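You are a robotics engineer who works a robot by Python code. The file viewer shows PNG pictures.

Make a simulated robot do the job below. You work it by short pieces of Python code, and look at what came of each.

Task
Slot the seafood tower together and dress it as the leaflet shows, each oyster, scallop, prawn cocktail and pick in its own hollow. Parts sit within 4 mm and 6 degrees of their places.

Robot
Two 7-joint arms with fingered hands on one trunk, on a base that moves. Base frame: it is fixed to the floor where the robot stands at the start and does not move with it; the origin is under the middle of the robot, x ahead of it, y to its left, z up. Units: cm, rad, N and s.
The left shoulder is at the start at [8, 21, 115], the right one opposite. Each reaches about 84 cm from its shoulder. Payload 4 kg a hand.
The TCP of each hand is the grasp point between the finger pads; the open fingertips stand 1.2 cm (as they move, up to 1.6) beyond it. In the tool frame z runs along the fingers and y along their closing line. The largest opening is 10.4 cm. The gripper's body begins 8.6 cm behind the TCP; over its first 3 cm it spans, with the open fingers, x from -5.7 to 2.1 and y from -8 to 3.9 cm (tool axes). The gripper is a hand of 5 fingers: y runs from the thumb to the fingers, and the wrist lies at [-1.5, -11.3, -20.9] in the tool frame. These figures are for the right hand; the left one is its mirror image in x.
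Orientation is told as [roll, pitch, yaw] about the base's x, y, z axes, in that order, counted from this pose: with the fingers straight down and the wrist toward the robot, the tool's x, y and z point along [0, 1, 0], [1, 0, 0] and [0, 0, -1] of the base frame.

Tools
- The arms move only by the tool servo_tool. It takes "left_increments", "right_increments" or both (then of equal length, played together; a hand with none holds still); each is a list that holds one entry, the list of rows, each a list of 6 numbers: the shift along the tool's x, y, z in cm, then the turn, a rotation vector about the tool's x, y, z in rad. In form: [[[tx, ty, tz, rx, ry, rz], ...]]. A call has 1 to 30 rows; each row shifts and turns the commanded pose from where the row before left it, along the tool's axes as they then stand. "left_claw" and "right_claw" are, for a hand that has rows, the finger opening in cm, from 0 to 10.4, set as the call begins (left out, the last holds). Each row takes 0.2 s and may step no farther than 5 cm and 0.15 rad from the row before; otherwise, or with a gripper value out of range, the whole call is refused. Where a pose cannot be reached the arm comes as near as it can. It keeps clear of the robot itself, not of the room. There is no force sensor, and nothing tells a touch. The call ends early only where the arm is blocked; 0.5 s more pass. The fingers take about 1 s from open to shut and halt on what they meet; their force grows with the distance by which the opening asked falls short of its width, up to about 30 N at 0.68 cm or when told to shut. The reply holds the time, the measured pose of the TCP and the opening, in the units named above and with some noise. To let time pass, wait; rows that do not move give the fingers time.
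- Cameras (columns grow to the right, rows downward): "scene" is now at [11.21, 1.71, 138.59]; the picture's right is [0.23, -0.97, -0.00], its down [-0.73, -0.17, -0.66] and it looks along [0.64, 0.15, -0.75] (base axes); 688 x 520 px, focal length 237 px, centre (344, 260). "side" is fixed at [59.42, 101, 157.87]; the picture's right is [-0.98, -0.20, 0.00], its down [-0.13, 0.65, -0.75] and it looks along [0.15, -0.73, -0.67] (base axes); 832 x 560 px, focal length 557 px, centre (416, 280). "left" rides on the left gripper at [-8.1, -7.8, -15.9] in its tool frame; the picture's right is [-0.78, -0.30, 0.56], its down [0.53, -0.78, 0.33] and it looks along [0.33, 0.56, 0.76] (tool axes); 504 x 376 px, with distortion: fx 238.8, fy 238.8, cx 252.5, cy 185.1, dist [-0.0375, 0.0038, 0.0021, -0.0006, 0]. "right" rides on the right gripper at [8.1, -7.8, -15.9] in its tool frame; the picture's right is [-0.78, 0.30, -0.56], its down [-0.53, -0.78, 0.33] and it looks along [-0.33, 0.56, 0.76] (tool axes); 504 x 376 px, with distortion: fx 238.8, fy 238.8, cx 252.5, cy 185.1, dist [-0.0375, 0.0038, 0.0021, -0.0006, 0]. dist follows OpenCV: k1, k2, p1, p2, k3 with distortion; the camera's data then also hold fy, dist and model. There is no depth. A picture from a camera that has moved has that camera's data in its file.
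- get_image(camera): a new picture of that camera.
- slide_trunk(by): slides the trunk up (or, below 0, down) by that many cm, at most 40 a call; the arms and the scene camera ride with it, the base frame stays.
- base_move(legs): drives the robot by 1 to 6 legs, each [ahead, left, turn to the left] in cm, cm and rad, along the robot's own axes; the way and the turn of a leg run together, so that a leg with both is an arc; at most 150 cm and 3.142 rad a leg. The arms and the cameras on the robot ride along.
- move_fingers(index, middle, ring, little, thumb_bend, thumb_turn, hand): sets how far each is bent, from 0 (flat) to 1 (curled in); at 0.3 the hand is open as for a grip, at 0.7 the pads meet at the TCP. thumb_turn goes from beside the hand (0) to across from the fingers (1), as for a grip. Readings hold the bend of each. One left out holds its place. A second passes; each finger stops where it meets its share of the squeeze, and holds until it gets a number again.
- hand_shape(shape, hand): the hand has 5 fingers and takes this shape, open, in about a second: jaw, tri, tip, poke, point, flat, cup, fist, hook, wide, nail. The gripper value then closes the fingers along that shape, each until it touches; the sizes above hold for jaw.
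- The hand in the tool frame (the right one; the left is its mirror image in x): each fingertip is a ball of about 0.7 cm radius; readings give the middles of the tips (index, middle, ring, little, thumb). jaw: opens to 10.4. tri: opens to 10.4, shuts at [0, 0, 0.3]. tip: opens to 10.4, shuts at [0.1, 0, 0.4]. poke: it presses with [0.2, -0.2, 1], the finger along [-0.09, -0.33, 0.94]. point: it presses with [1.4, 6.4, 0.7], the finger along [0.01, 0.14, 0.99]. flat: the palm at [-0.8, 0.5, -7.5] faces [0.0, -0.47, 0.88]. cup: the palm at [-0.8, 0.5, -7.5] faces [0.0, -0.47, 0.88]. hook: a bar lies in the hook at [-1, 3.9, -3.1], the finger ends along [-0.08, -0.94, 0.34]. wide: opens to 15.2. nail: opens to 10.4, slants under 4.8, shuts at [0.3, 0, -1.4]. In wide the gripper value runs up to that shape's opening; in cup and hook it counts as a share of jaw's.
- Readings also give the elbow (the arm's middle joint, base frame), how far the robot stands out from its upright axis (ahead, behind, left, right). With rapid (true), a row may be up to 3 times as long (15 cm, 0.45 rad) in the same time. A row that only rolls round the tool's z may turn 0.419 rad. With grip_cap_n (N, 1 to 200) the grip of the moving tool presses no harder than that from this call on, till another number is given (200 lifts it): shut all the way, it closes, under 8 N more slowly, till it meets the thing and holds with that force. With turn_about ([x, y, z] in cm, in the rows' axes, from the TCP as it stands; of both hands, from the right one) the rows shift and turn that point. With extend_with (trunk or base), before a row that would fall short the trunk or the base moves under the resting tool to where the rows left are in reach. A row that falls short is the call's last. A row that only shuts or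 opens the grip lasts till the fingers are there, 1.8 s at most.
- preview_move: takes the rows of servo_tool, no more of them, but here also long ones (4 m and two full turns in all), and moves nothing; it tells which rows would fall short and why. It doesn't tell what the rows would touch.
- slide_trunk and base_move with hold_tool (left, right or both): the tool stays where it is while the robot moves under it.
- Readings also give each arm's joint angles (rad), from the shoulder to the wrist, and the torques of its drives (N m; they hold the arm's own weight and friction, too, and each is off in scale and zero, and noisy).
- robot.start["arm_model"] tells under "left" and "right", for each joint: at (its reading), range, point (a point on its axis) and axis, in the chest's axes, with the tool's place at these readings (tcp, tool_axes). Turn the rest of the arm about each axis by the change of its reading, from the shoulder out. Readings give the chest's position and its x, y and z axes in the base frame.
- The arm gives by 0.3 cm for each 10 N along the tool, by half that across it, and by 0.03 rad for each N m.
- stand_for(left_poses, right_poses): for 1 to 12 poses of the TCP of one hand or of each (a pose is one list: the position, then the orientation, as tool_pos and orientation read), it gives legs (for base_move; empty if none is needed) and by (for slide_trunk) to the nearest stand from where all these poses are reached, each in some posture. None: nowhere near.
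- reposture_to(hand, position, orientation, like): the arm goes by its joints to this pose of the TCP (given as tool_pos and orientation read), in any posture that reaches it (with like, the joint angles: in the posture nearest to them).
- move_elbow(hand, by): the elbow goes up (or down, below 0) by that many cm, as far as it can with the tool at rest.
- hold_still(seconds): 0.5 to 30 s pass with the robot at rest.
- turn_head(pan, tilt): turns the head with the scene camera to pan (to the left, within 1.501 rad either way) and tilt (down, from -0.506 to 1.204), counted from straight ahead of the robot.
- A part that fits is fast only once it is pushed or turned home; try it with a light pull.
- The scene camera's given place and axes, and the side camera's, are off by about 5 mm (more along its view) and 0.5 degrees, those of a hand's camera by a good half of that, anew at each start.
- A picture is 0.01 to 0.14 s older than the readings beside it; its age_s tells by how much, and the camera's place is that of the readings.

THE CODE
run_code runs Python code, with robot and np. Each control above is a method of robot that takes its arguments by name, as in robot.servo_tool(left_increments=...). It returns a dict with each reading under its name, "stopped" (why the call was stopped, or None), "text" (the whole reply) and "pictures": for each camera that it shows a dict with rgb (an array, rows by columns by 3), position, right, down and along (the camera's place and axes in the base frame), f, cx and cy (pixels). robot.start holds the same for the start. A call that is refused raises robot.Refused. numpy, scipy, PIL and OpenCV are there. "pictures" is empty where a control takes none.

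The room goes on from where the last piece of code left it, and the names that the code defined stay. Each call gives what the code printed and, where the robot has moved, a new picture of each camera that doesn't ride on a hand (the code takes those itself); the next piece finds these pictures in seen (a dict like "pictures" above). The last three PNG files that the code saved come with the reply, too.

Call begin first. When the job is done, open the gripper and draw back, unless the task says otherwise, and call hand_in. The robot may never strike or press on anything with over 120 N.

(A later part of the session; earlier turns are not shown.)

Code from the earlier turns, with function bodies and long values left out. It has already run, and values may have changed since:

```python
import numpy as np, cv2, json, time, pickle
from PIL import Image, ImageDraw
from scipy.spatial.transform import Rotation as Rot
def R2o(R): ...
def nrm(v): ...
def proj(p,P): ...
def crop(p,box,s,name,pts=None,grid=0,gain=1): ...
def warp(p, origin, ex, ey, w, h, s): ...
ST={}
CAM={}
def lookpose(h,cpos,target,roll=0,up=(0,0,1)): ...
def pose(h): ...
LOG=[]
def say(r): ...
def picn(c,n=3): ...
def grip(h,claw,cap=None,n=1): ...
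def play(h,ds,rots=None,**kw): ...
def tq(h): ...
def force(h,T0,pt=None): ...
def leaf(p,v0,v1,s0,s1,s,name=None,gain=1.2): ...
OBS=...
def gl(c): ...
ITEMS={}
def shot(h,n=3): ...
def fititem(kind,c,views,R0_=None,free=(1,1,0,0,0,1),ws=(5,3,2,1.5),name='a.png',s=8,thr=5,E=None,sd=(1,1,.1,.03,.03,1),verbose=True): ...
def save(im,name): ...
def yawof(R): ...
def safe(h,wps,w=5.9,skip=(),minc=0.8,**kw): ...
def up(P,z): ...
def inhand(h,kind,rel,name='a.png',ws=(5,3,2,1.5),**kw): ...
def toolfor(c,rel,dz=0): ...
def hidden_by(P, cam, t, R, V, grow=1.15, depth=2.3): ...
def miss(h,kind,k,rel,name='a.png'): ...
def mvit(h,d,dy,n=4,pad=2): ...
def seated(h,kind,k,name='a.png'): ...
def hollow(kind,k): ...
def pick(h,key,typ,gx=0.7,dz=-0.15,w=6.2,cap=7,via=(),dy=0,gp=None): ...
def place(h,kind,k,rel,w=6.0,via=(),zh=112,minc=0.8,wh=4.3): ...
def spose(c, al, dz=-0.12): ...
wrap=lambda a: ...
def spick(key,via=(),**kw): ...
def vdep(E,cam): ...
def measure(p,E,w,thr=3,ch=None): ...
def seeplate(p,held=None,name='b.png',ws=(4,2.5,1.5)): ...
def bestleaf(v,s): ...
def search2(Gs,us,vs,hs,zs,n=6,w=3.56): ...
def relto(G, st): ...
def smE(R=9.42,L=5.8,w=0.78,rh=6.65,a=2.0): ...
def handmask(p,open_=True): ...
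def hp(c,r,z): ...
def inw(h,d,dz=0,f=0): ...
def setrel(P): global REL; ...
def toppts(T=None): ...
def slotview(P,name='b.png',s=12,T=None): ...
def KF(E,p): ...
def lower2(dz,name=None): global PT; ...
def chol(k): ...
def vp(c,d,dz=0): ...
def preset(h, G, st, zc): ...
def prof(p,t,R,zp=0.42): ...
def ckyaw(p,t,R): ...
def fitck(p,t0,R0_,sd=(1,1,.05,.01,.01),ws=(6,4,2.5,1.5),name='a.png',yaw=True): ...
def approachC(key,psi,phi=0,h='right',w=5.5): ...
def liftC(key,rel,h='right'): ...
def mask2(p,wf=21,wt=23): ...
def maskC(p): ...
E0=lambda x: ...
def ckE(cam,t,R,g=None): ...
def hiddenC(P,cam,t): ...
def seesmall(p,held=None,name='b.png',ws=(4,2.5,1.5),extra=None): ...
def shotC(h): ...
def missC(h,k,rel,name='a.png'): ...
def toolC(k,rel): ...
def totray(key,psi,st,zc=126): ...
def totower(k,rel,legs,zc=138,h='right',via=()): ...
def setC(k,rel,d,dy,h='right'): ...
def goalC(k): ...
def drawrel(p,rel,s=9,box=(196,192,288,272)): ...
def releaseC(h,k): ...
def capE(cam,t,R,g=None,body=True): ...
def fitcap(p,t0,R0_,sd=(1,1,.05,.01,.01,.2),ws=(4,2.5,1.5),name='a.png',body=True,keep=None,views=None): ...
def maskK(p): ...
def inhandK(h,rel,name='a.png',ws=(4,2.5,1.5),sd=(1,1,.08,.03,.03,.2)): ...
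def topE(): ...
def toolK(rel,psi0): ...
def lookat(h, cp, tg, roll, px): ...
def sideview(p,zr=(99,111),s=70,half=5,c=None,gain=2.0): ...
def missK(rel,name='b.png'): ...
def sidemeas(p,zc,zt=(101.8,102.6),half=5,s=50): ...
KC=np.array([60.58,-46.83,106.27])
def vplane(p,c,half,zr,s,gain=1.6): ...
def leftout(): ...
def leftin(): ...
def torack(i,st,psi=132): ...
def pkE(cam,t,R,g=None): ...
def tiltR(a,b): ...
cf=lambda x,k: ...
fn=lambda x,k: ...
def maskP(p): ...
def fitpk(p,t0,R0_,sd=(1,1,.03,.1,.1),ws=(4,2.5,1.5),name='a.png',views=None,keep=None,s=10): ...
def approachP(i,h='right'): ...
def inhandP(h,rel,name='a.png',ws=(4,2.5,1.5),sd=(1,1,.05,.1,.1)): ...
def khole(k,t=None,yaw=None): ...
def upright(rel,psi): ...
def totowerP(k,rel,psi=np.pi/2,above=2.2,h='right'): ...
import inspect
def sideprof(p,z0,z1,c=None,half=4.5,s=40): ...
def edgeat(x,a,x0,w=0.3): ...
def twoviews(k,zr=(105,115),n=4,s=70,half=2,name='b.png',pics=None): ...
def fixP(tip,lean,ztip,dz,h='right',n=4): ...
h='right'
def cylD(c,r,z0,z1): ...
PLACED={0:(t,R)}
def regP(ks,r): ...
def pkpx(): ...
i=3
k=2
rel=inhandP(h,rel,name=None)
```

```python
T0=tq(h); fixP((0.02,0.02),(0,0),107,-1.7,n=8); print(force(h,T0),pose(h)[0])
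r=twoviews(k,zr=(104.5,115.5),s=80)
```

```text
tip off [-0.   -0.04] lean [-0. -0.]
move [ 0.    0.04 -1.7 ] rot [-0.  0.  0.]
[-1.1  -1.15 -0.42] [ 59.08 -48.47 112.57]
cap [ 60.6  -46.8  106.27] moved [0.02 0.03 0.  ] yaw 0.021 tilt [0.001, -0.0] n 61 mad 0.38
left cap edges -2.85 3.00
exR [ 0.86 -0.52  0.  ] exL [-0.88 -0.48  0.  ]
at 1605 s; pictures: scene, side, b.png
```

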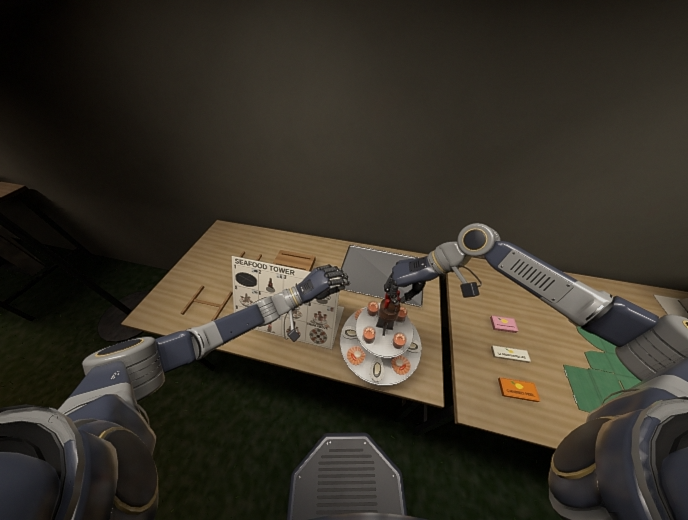

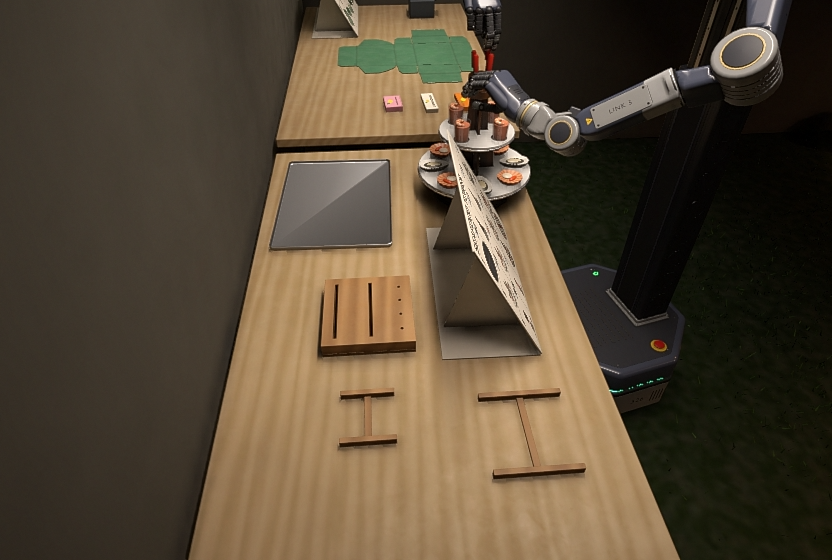

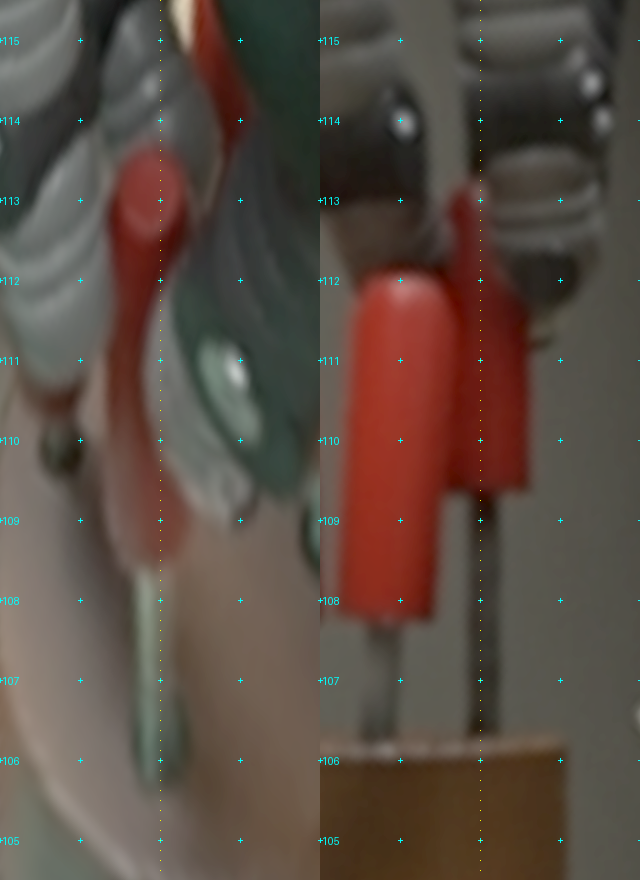

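```python
T0=tq(h); fixP((-0.05,0.03),(0,0),106.0,-1.1,n=5); print(force(h,T0),pose(h)[0])
r=twoviews(k,zr=(104.5,115.5),s=80,name='a.png')
grip(h,1.15,None,3)
r=twoviews(k,zr=(104.5,115.5),s=80)
```

```text
tip off [-0.05  0.02] lean [-0. -0.]
move [ 0.05 -0.02 -1.1 ] rot [-0.  0.  0.]
[ 0.28 -0.06  0.9 ] [ 59.33 -48.62 111.39]
cap [ 60.6  -46.88 106.27] moved [ 0.02 -0.05 -0.  ] yaw 0.027 tilt [0.001, 0.001] n 55 mad 0.45
left cap edges -2.85 3.00
exR [ 0.86 -0.51  0.  ] exL [-0.88 -0.48  0.  ]
right open 1.02 tips [[0.8, 1.18, 0.42], [-0.89, 1.23, 0.37], [-2.56, -0.57, -5.62], [-3.73, -0.79, -6.26], [-0.07, -1.25, 0.37]] bend [0.65, 0.66, 0.96, 0.96, 0.66, 1.0]
cap [ 60.62 -46.89 106.27] moved [ 0.04 -0.06 -0.  ] yaw -0.007 tilt [0.002, 0.001] n 57 mad 0.37
left cap edges -2.85 2.99
exR [ 0.86 -0.51  0.  ] exL [-0.88 -0.48  0.  ]
at 1608 s; pictures: scene, side, a.png, b.png
```

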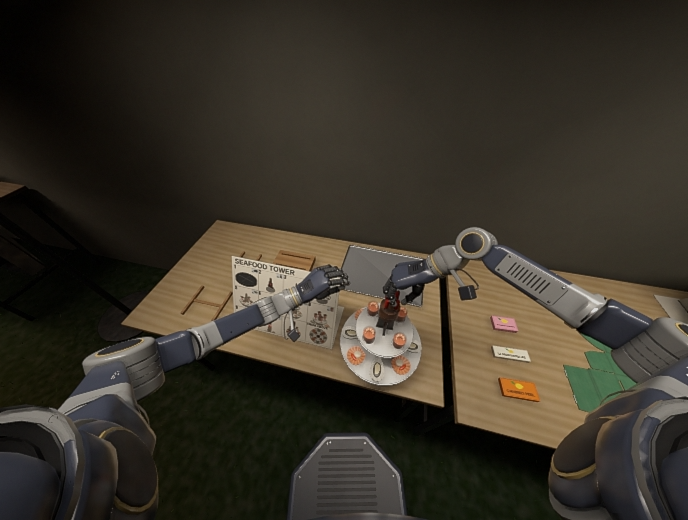

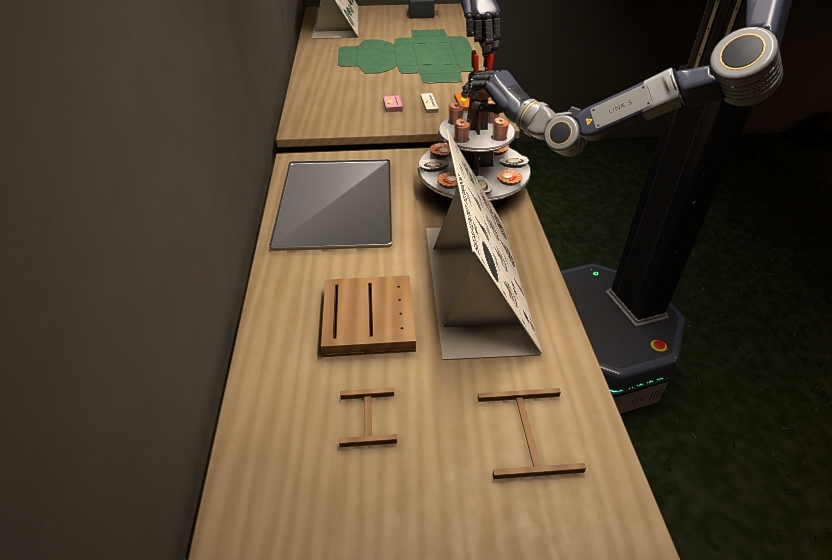

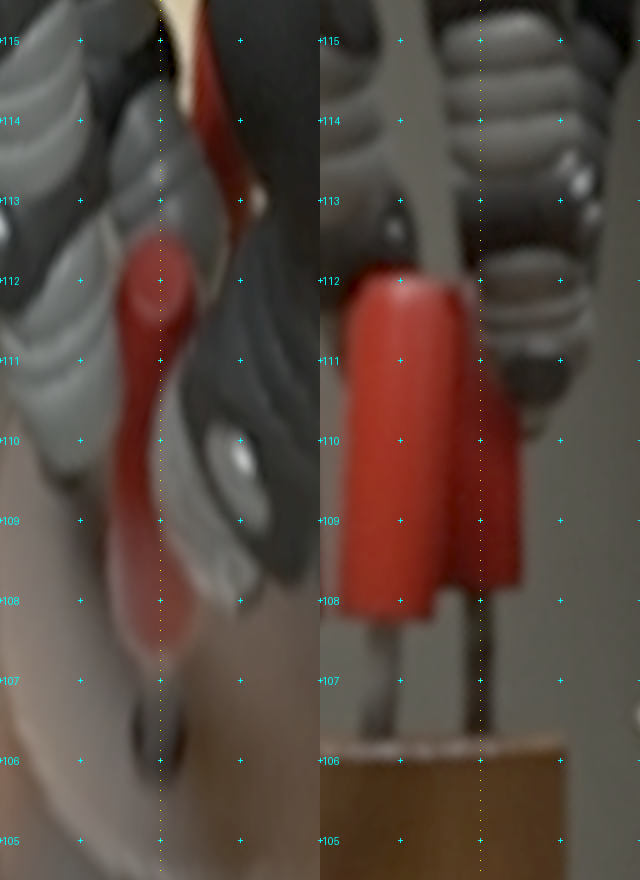

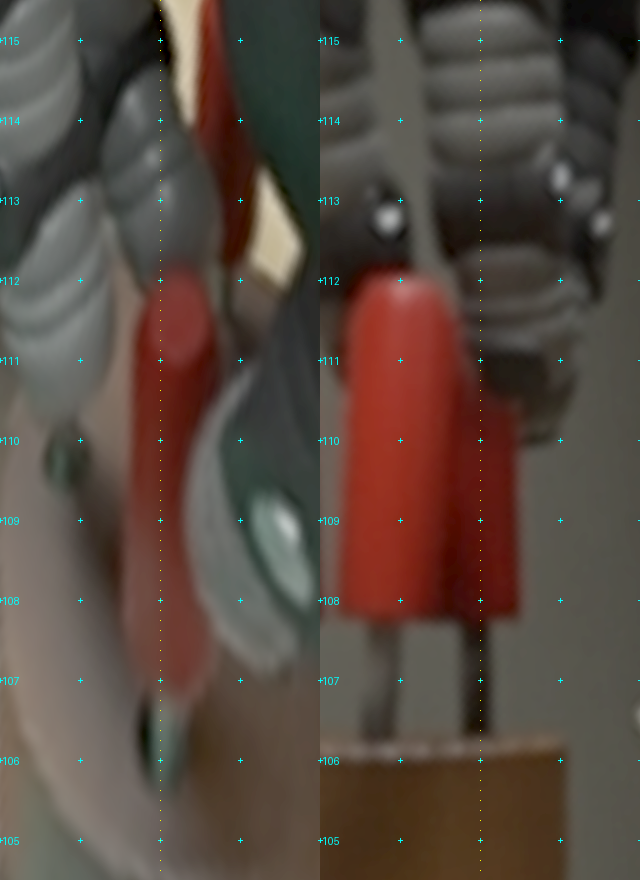

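```python
play(h,[[0,0,0.2]]*4+[[0,0,0]]*2)
r=twoviews(k,zr=(104.5,115.5),s=80,name='a.png')
```

```text
cap [ 60.62 -46.83 106.27] moved [ 0.04 -0.    0.  ] yaw 0.015 tilt [0.001, 0.0] n 63 mad 0.37
left cap edges -2.85 3.00
exR [ 0.86 -0.51  0.  ] exL [-0.88 -0.48  0.  ]
at 1610 s; pictures: scene, side, a.png
```

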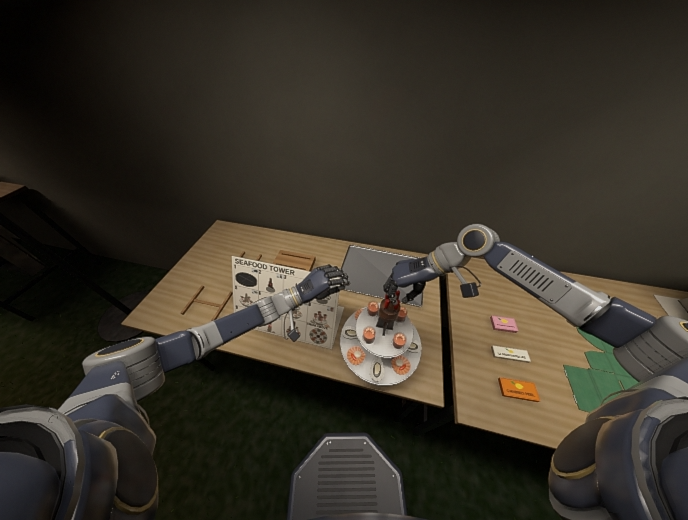

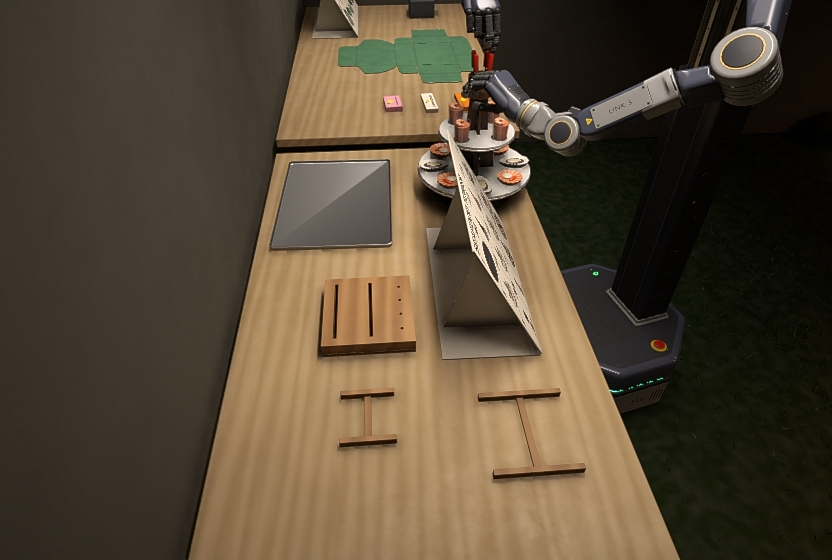

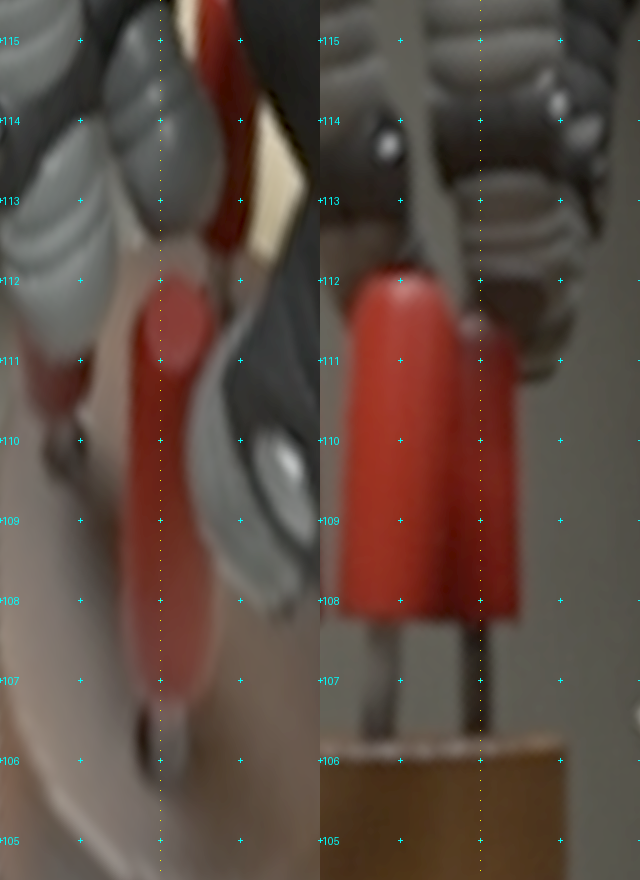

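```python
play(h,[[0,0,0.3]]*3+[[0,0,0.6]]*8+[[0,0,0]]*2)
r=twoviews(k,zr=(100.5,113.5),s=60,half=5)
PLACED[2]=(khole(2)+[0.2,-0.2,5.3],tiltR(0,0))
regP([0,1,2,3],r)
for kk,(t,R) in PLACED.items(): print(kk,t-khole(kk),np.degrees(np.arccos(R[2,2])))
```

```text
cap [ 60.6  -46.8  106.26] moved [ 0.02  0.03 -0.01] yaw 0.011 tilt [0.0, 0.001] n 66 mad 0.40
left cap edges -2.87 2.98
exR [ 0.86 -0.51  0.  ] exL [-0.88 -0.48  0.  ]
pick [ 62.29 -45.35 111.54] moved [0.03 0.07 0.08] lean [0.074, 0.004] n 45 mad 0.30
pick [ 58.78 -45.66 111.54] moved [-0.01  0.06  0.01] lean [-0.066, -0.03] n 69 mad 0.16
pick [ 59.38 -48.37 111.58] moved [-0.06  0.05  0.01] lean [0.036, -0.025] n 60 mad 0.29
pick [ 62.35 -48.16 111.5 ] moved [ 0.02 -0.02 -0.06] lean [0.061, -0.03] n 57 mad 0.27
0 [0.37 0.09 5.27] 4.25088971161901
3 [0.38 0.   5.23] 3.89825473861952
1 [-0.42 -0.17  5.27] 4.148916106059213
2 [ 0.14 -0.15  5.31] 2.513645678674616
at 1612 s; pictures: scene, side, b.png
```

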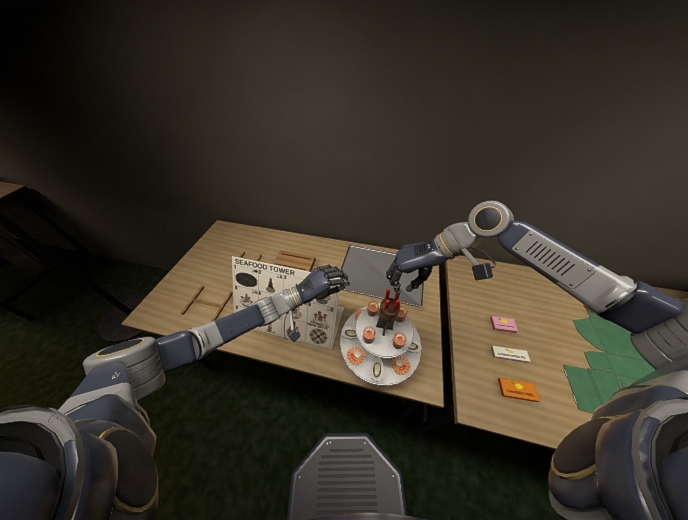

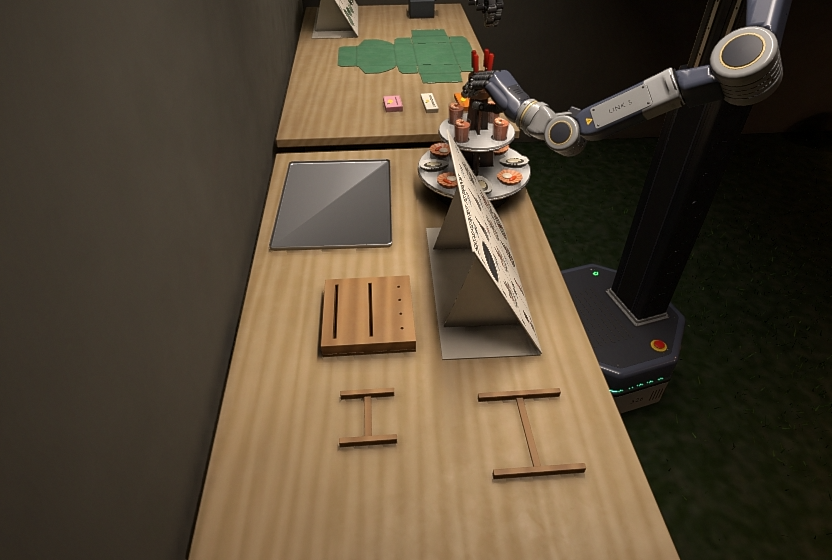

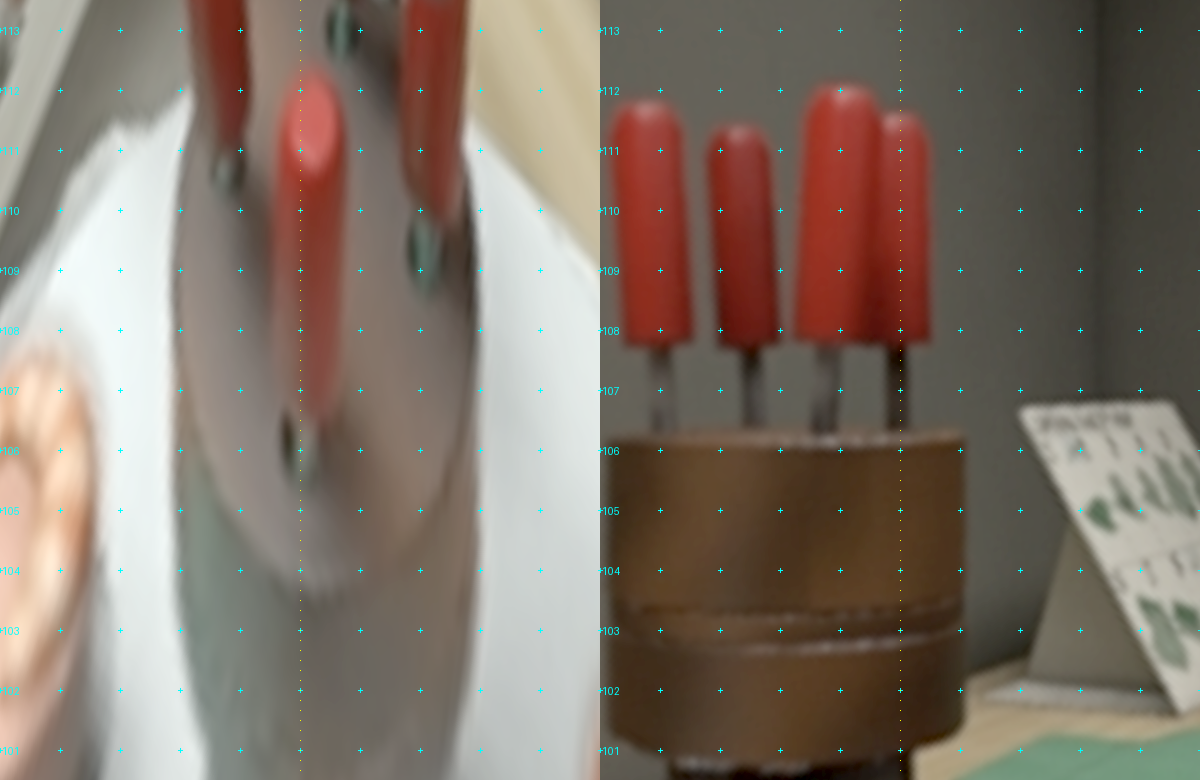

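```python
tt,TR=pose(h); safe(h,[(up(tt,122),TR)],w=1.2,st=1.5,pad=1,quiet=True); leftout()
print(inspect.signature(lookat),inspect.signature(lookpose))
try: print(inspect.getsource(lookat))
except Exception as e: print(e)
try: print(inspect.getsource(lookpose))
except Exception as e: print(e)
p=picn('right',4); print(p['position'])
crop(p,(60,140,330,376),5,'a.png')
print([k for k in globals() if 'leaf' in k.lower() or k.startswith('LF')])
import os; print(sorted(os.listdir('/workdir'))[:80])
```

```text
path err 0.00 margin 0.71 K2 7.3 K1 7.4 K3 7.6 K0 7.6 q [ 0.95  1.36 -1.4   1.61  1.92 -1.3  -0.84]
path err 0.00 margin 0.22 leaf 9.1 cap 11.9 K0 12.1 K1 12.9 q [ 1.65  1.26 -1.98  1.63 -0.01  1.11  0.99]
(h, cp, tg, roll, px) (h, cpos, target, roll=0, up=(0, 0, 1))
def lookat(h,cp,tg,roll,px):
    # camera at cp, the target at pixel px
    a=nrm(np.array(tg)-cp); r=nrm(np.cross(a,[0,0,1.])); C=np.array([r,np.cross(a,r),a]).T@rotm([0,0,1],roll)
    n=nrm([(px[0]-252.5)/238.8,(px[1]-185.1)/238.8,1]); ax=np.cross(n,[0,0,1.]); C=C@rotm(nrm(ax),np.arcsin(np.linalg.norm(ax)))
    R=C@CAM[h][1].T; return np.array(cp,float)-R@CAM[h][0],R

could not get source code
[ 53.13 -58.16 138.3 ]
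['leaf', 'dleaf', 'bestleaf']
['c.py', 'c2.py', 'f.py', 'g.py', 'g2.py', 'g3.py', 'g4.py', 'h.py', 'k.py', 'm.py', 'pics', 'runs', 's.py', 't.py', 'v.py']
at 1617 s; pictures: scene, side, a.png
```

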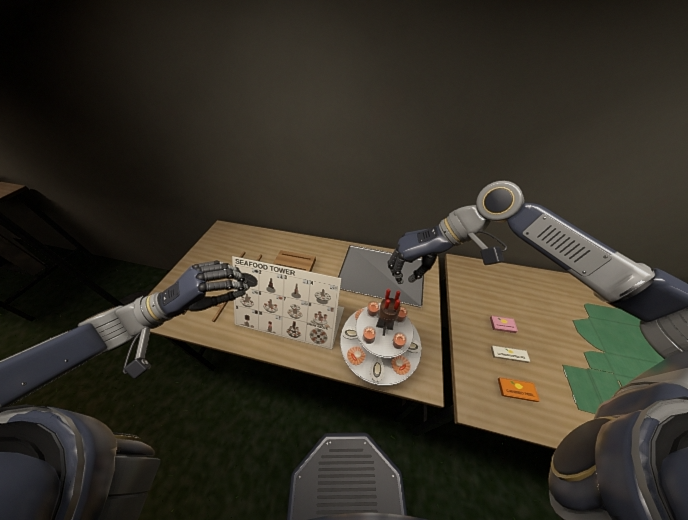

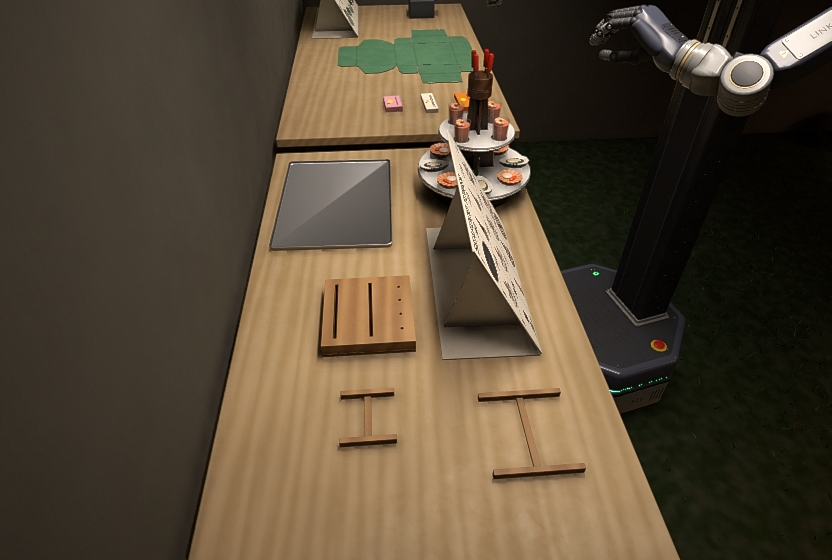

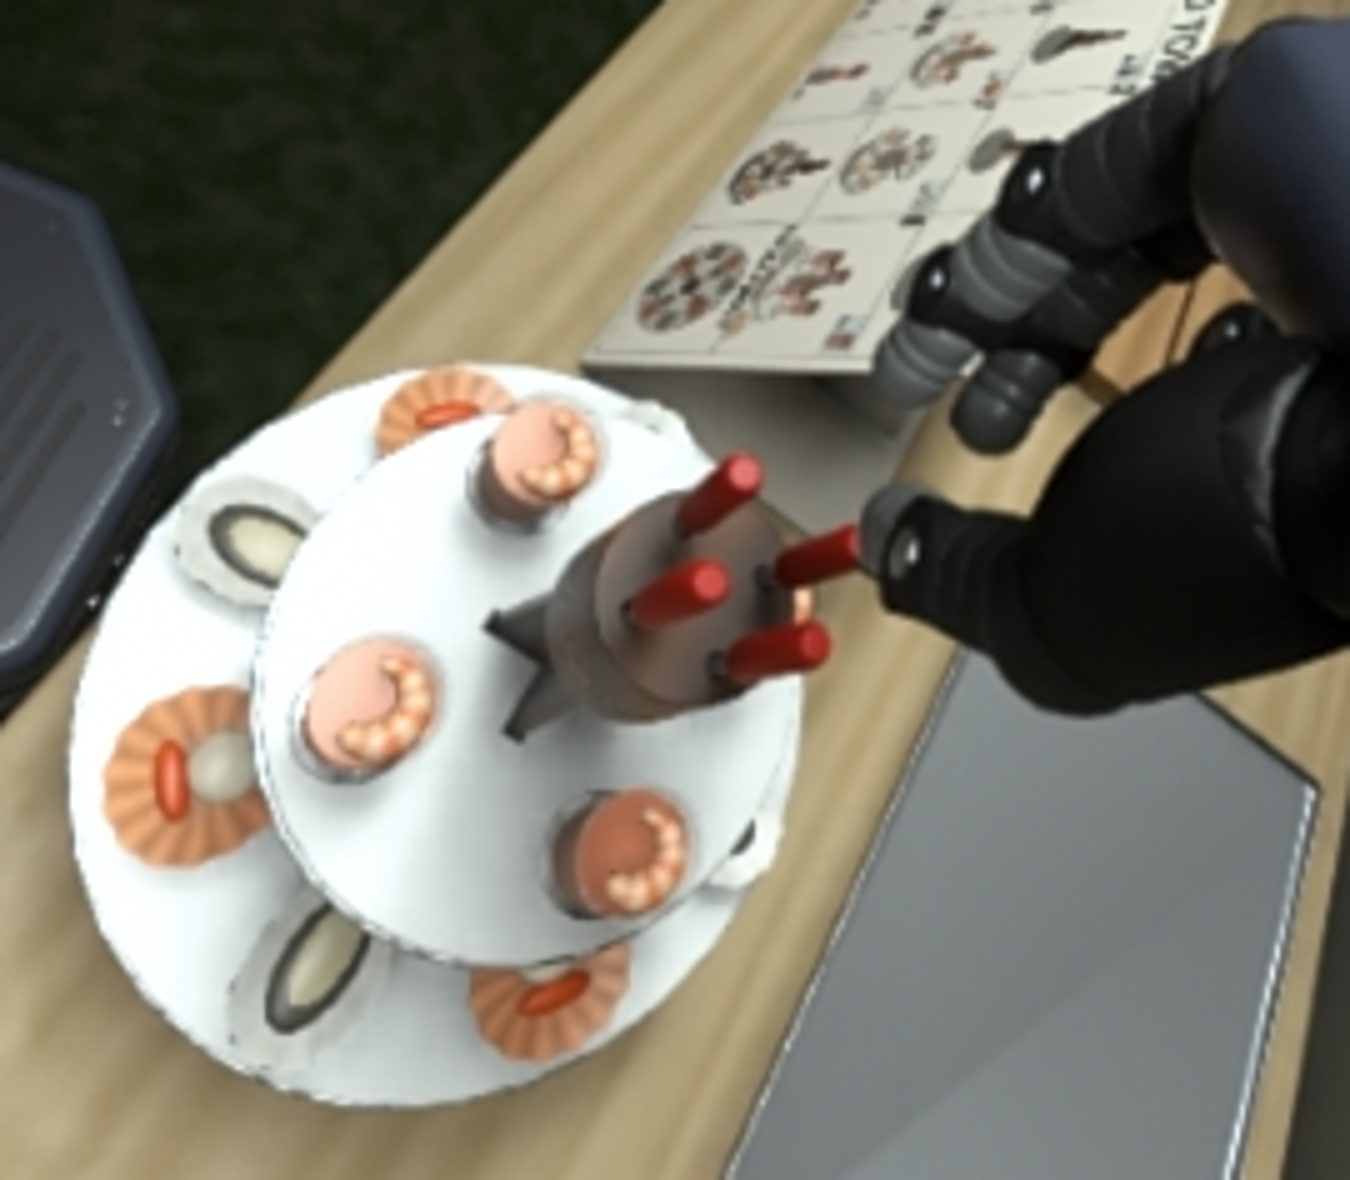

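```python
ID={p['id']:p for p in LOG}
o=np.array([55.2,0,75.5]); upv=nrm([15,0,26]); nl=np.cross([0,1,0.],upv); nl=nl*np.sign(-nl[0])
try:
    ims=[]
    for v0 in (11.9,1.5,-8.9,-19.3):
        b=bestleaf(v0-5.2,4.6); print(v0,b)
        ims.append(np.array(leaf(ID[b[0][1]],v0,v0-10.4,0,9.4,80)))
    save(Image.fromarray(np.vstack([np.hstack(ims[:2]),np.hstack(ims[2:])])),'a.png')
except Exception as e:
    import traceback; traceback.print_exc()
```

```text
11.9 [(np.float64(12.459982936863378), 162), (np.float64(11.853541369005306), 166), (np.float64(11.608463211472792), 168), (np.float64(11.451862708688342), 170), (np.float64(11.14702729075217), 172)]
1.5 [(np.float64(7.172960047439212), 12), (np.float64(7.060507796760637), 19), (np.float64(6.442191233200592), 11), (np.float64(6.387781774433452), 210), (np.float64(6.167050082564609), 16)]
-8.9 [(np.float64(9.199831558523952), 85), (np.float64(9.199694031067482), 83), (np.float64(9.199631802675867), 81), (np.float64(9.198093168240156), 79), (np.float64(9.194015987523406), 69)]
-19.3 [(np.float64(12.673303415483938), 271), (np.float64(12.673303415483938), 269), (np.float64(12.27757714665618), 292), (np.float64(12.19509005432352), 291), (np.float64(12.0788236602054), 290)]
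at 1617 s; pictures: a.png
```

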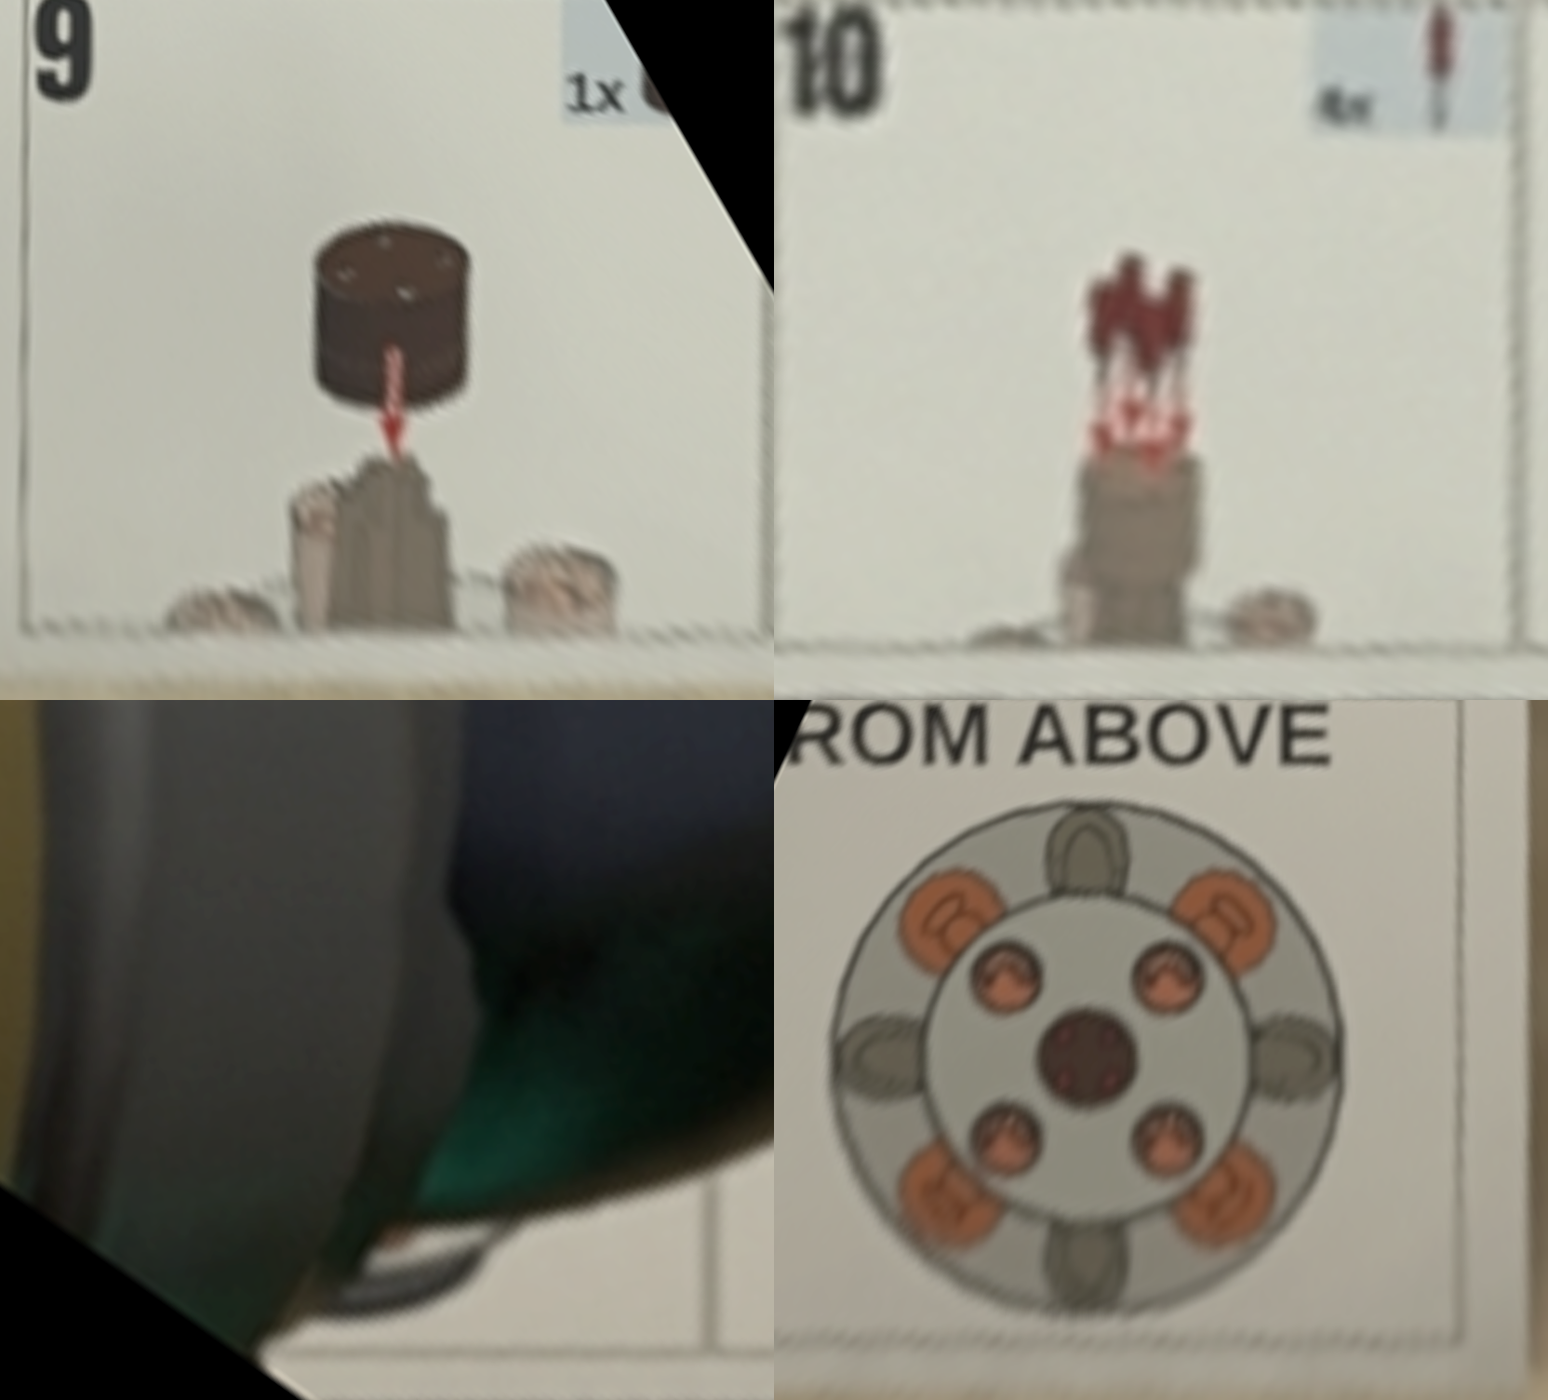

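```python
X=o+[0,-14.1,0]+upv*4.6; out=[]
for p in LOG:
    q=proj(p,[X,X+[0,1,0],X+upv]); H,W=p['rgb'].shape[:2]
    if 30<q[0,0]<W-30 and 30<q[0,1]<H-30 and (np.array(p['position'])-X)@nl>3:
        a=q[1]-q[0]; b=q[2]-q[0]; sc=np.sqrt(abs(a[0]*b[1]-a[1]*b[0]))
        if sc>5:
            im=np.array(leaf(p,-9.5,-18.5,0.8,8.6,6)).astype(float); 
            if np.percentile(im.mean(2),35)>110: out.append((np.linalg.svd(np.array([a,b]))[1][1],p['id']))
out=sorted(out)[::-1]; print(out[:12])
ims=[np.array(leaf(ID[i_],-10.5,-17.5,0.6,9.2,110)) for _,i_ in (out[0],out[min(3,len(out)-1)])]
save(Image.fromarray(np.hstack(ims)),'a.png')
```

```text
[(np.float64(7.0163611554162255), 19), (np.float64(6.2223595231537185), 18), (np.float64(5.850418898289937), 9), (np.float64(5.815268324642163), 11), (np.float64(5.708375972104865), 20), (np.float64(5.386528945220266), 16), (np.float64(5.356111456354624), 10), (np.float64(5.102961690628091), 356), (np.float64(5.033907517292067), 355), (np.float64(4.9621420410618295), 354), (np.float64(4.889895355471177), 353), (np.float64(4.810362529579177), 22)]
at 1617 s; pictures: a.png
```

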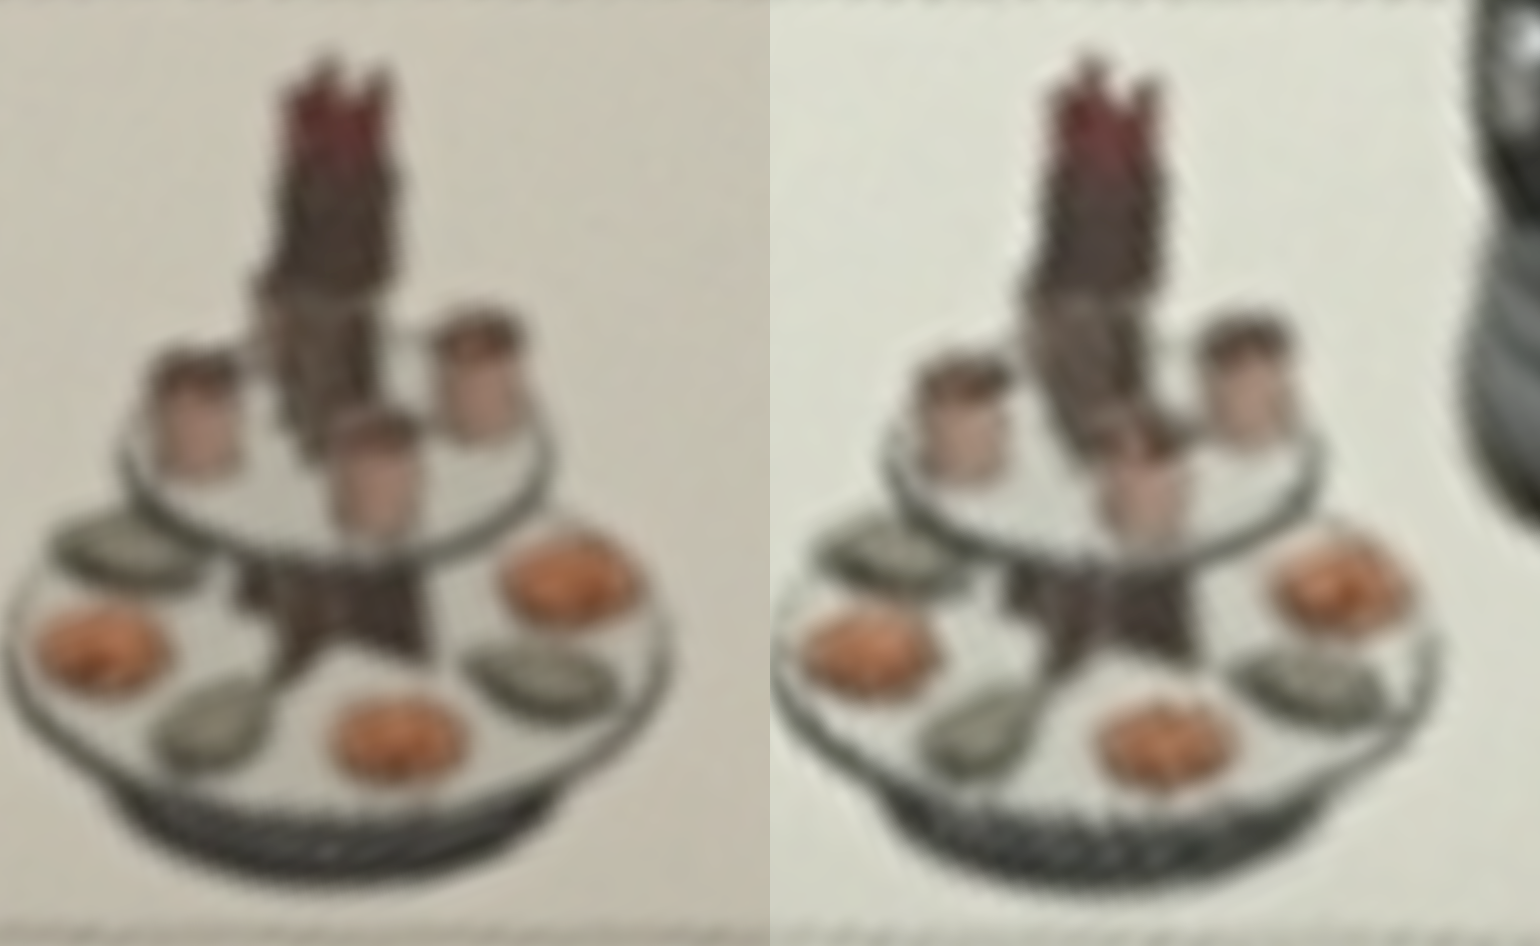

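```python
tt,TR=pose(h)
p=picn('right',1); cam=np.array(p['position']); cp=np.r_[KC[:2],137.]
dn=proj(p,[cam+[0,0,-50]])[0]; print('down px',dn)
# tilt the tool so that straight down falls at pixel (150,255)
C=np.array([p['right'],p['down'],p['along']]).T
n=C@nrm([(150-252.5)/238.8,(255-185.1)/238.8,1]); rv=np.cross(n,[0,0,-1.]); rv=nrm(rv)*np.arcsin(np.linalg.norm(rv))
Q=Rot.from_rotvec(rv).as_matrix()@TR; P=cp-Q@CAM[h][0]; print(P,R2o(Q),rv)
safe(h,[(P,Q)],w=1.2,st=2.0,pad=2,minc=4)
p=picn('right',5); print(p['position'])
def topv(p,z,half=17,s=42):
    a=warp(p,np.r_[KC[0]+half,KC[1]+half,z],[0,-1,0],[-1,0,0],2*half,2*half,s); return Image.fromarray(a.astype(np.uint8))
print({k:v for k,v in ITEMS.items()} if isinstance(ITEMS,dict) and len(ITEMS)<30 else len(ITEMS))
save(topv(p,84),'a.png')
```

```text
down px [ 84.4 312.9]
[ 65.51 -41.36 118.97] [0.15 0.18 1.72] [-0.25  0.06  0.  ]
path err 0.00 margin 0.61 K0 7.4 K3 8.0 K1 8.2 K2 8.6 q [ 0.47  1.44 -1.44  1.11  1.83 -1.4  -0.79]
right pos [ 65.63 -41.54 118.79] ori [0.145, 0.172, 1.718] open 1.02 err [ 0.12 -0.18 -0.18] 0.007 q [ 0.49  1.48 -1.52  1.13  1.9  -1.35 -0.81] elb [ 53.79 -73.25 140.67] t 1620
[ 60.61 -47.04 137.19]
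{'Op1': array([ 60.29, -36.1 ,  83.49,   1.6 ]), 'Op3': array([ 60.89, -57.36,  83.49,   4.74]), 'Op0': array([ 71.22, -46.43,  83.49,   0.03]), 'Op2': array([ 49.96, -47.03,  83.49,   3.17]), 'Sp3': array([ 68.55, -54.25,  83.49,   5.53]), 'Sp0': array([ 68.03, -38.78,  83.49,   0.81]), 'Sp1': array([ 52.55, -39.18,  83.49,   2.38]), 'Sp2': array([ 52.95, -54.66,  83.49,   3.95]), 'Cp3': array([ 65.38, -51.37,  97.5 ,   0.  ]), 'Cp0': array([ 65.06, -42.05,  97.5 ,   0.  ]), 'Cp2': array([ 56.06, -51.69,  97.5 ,   0.  ]), 'Cp1': array([ 55.74, -42.37,  97.5 ,   0.  ])}
at 1620 s; pictures: scene, side, a.png
```

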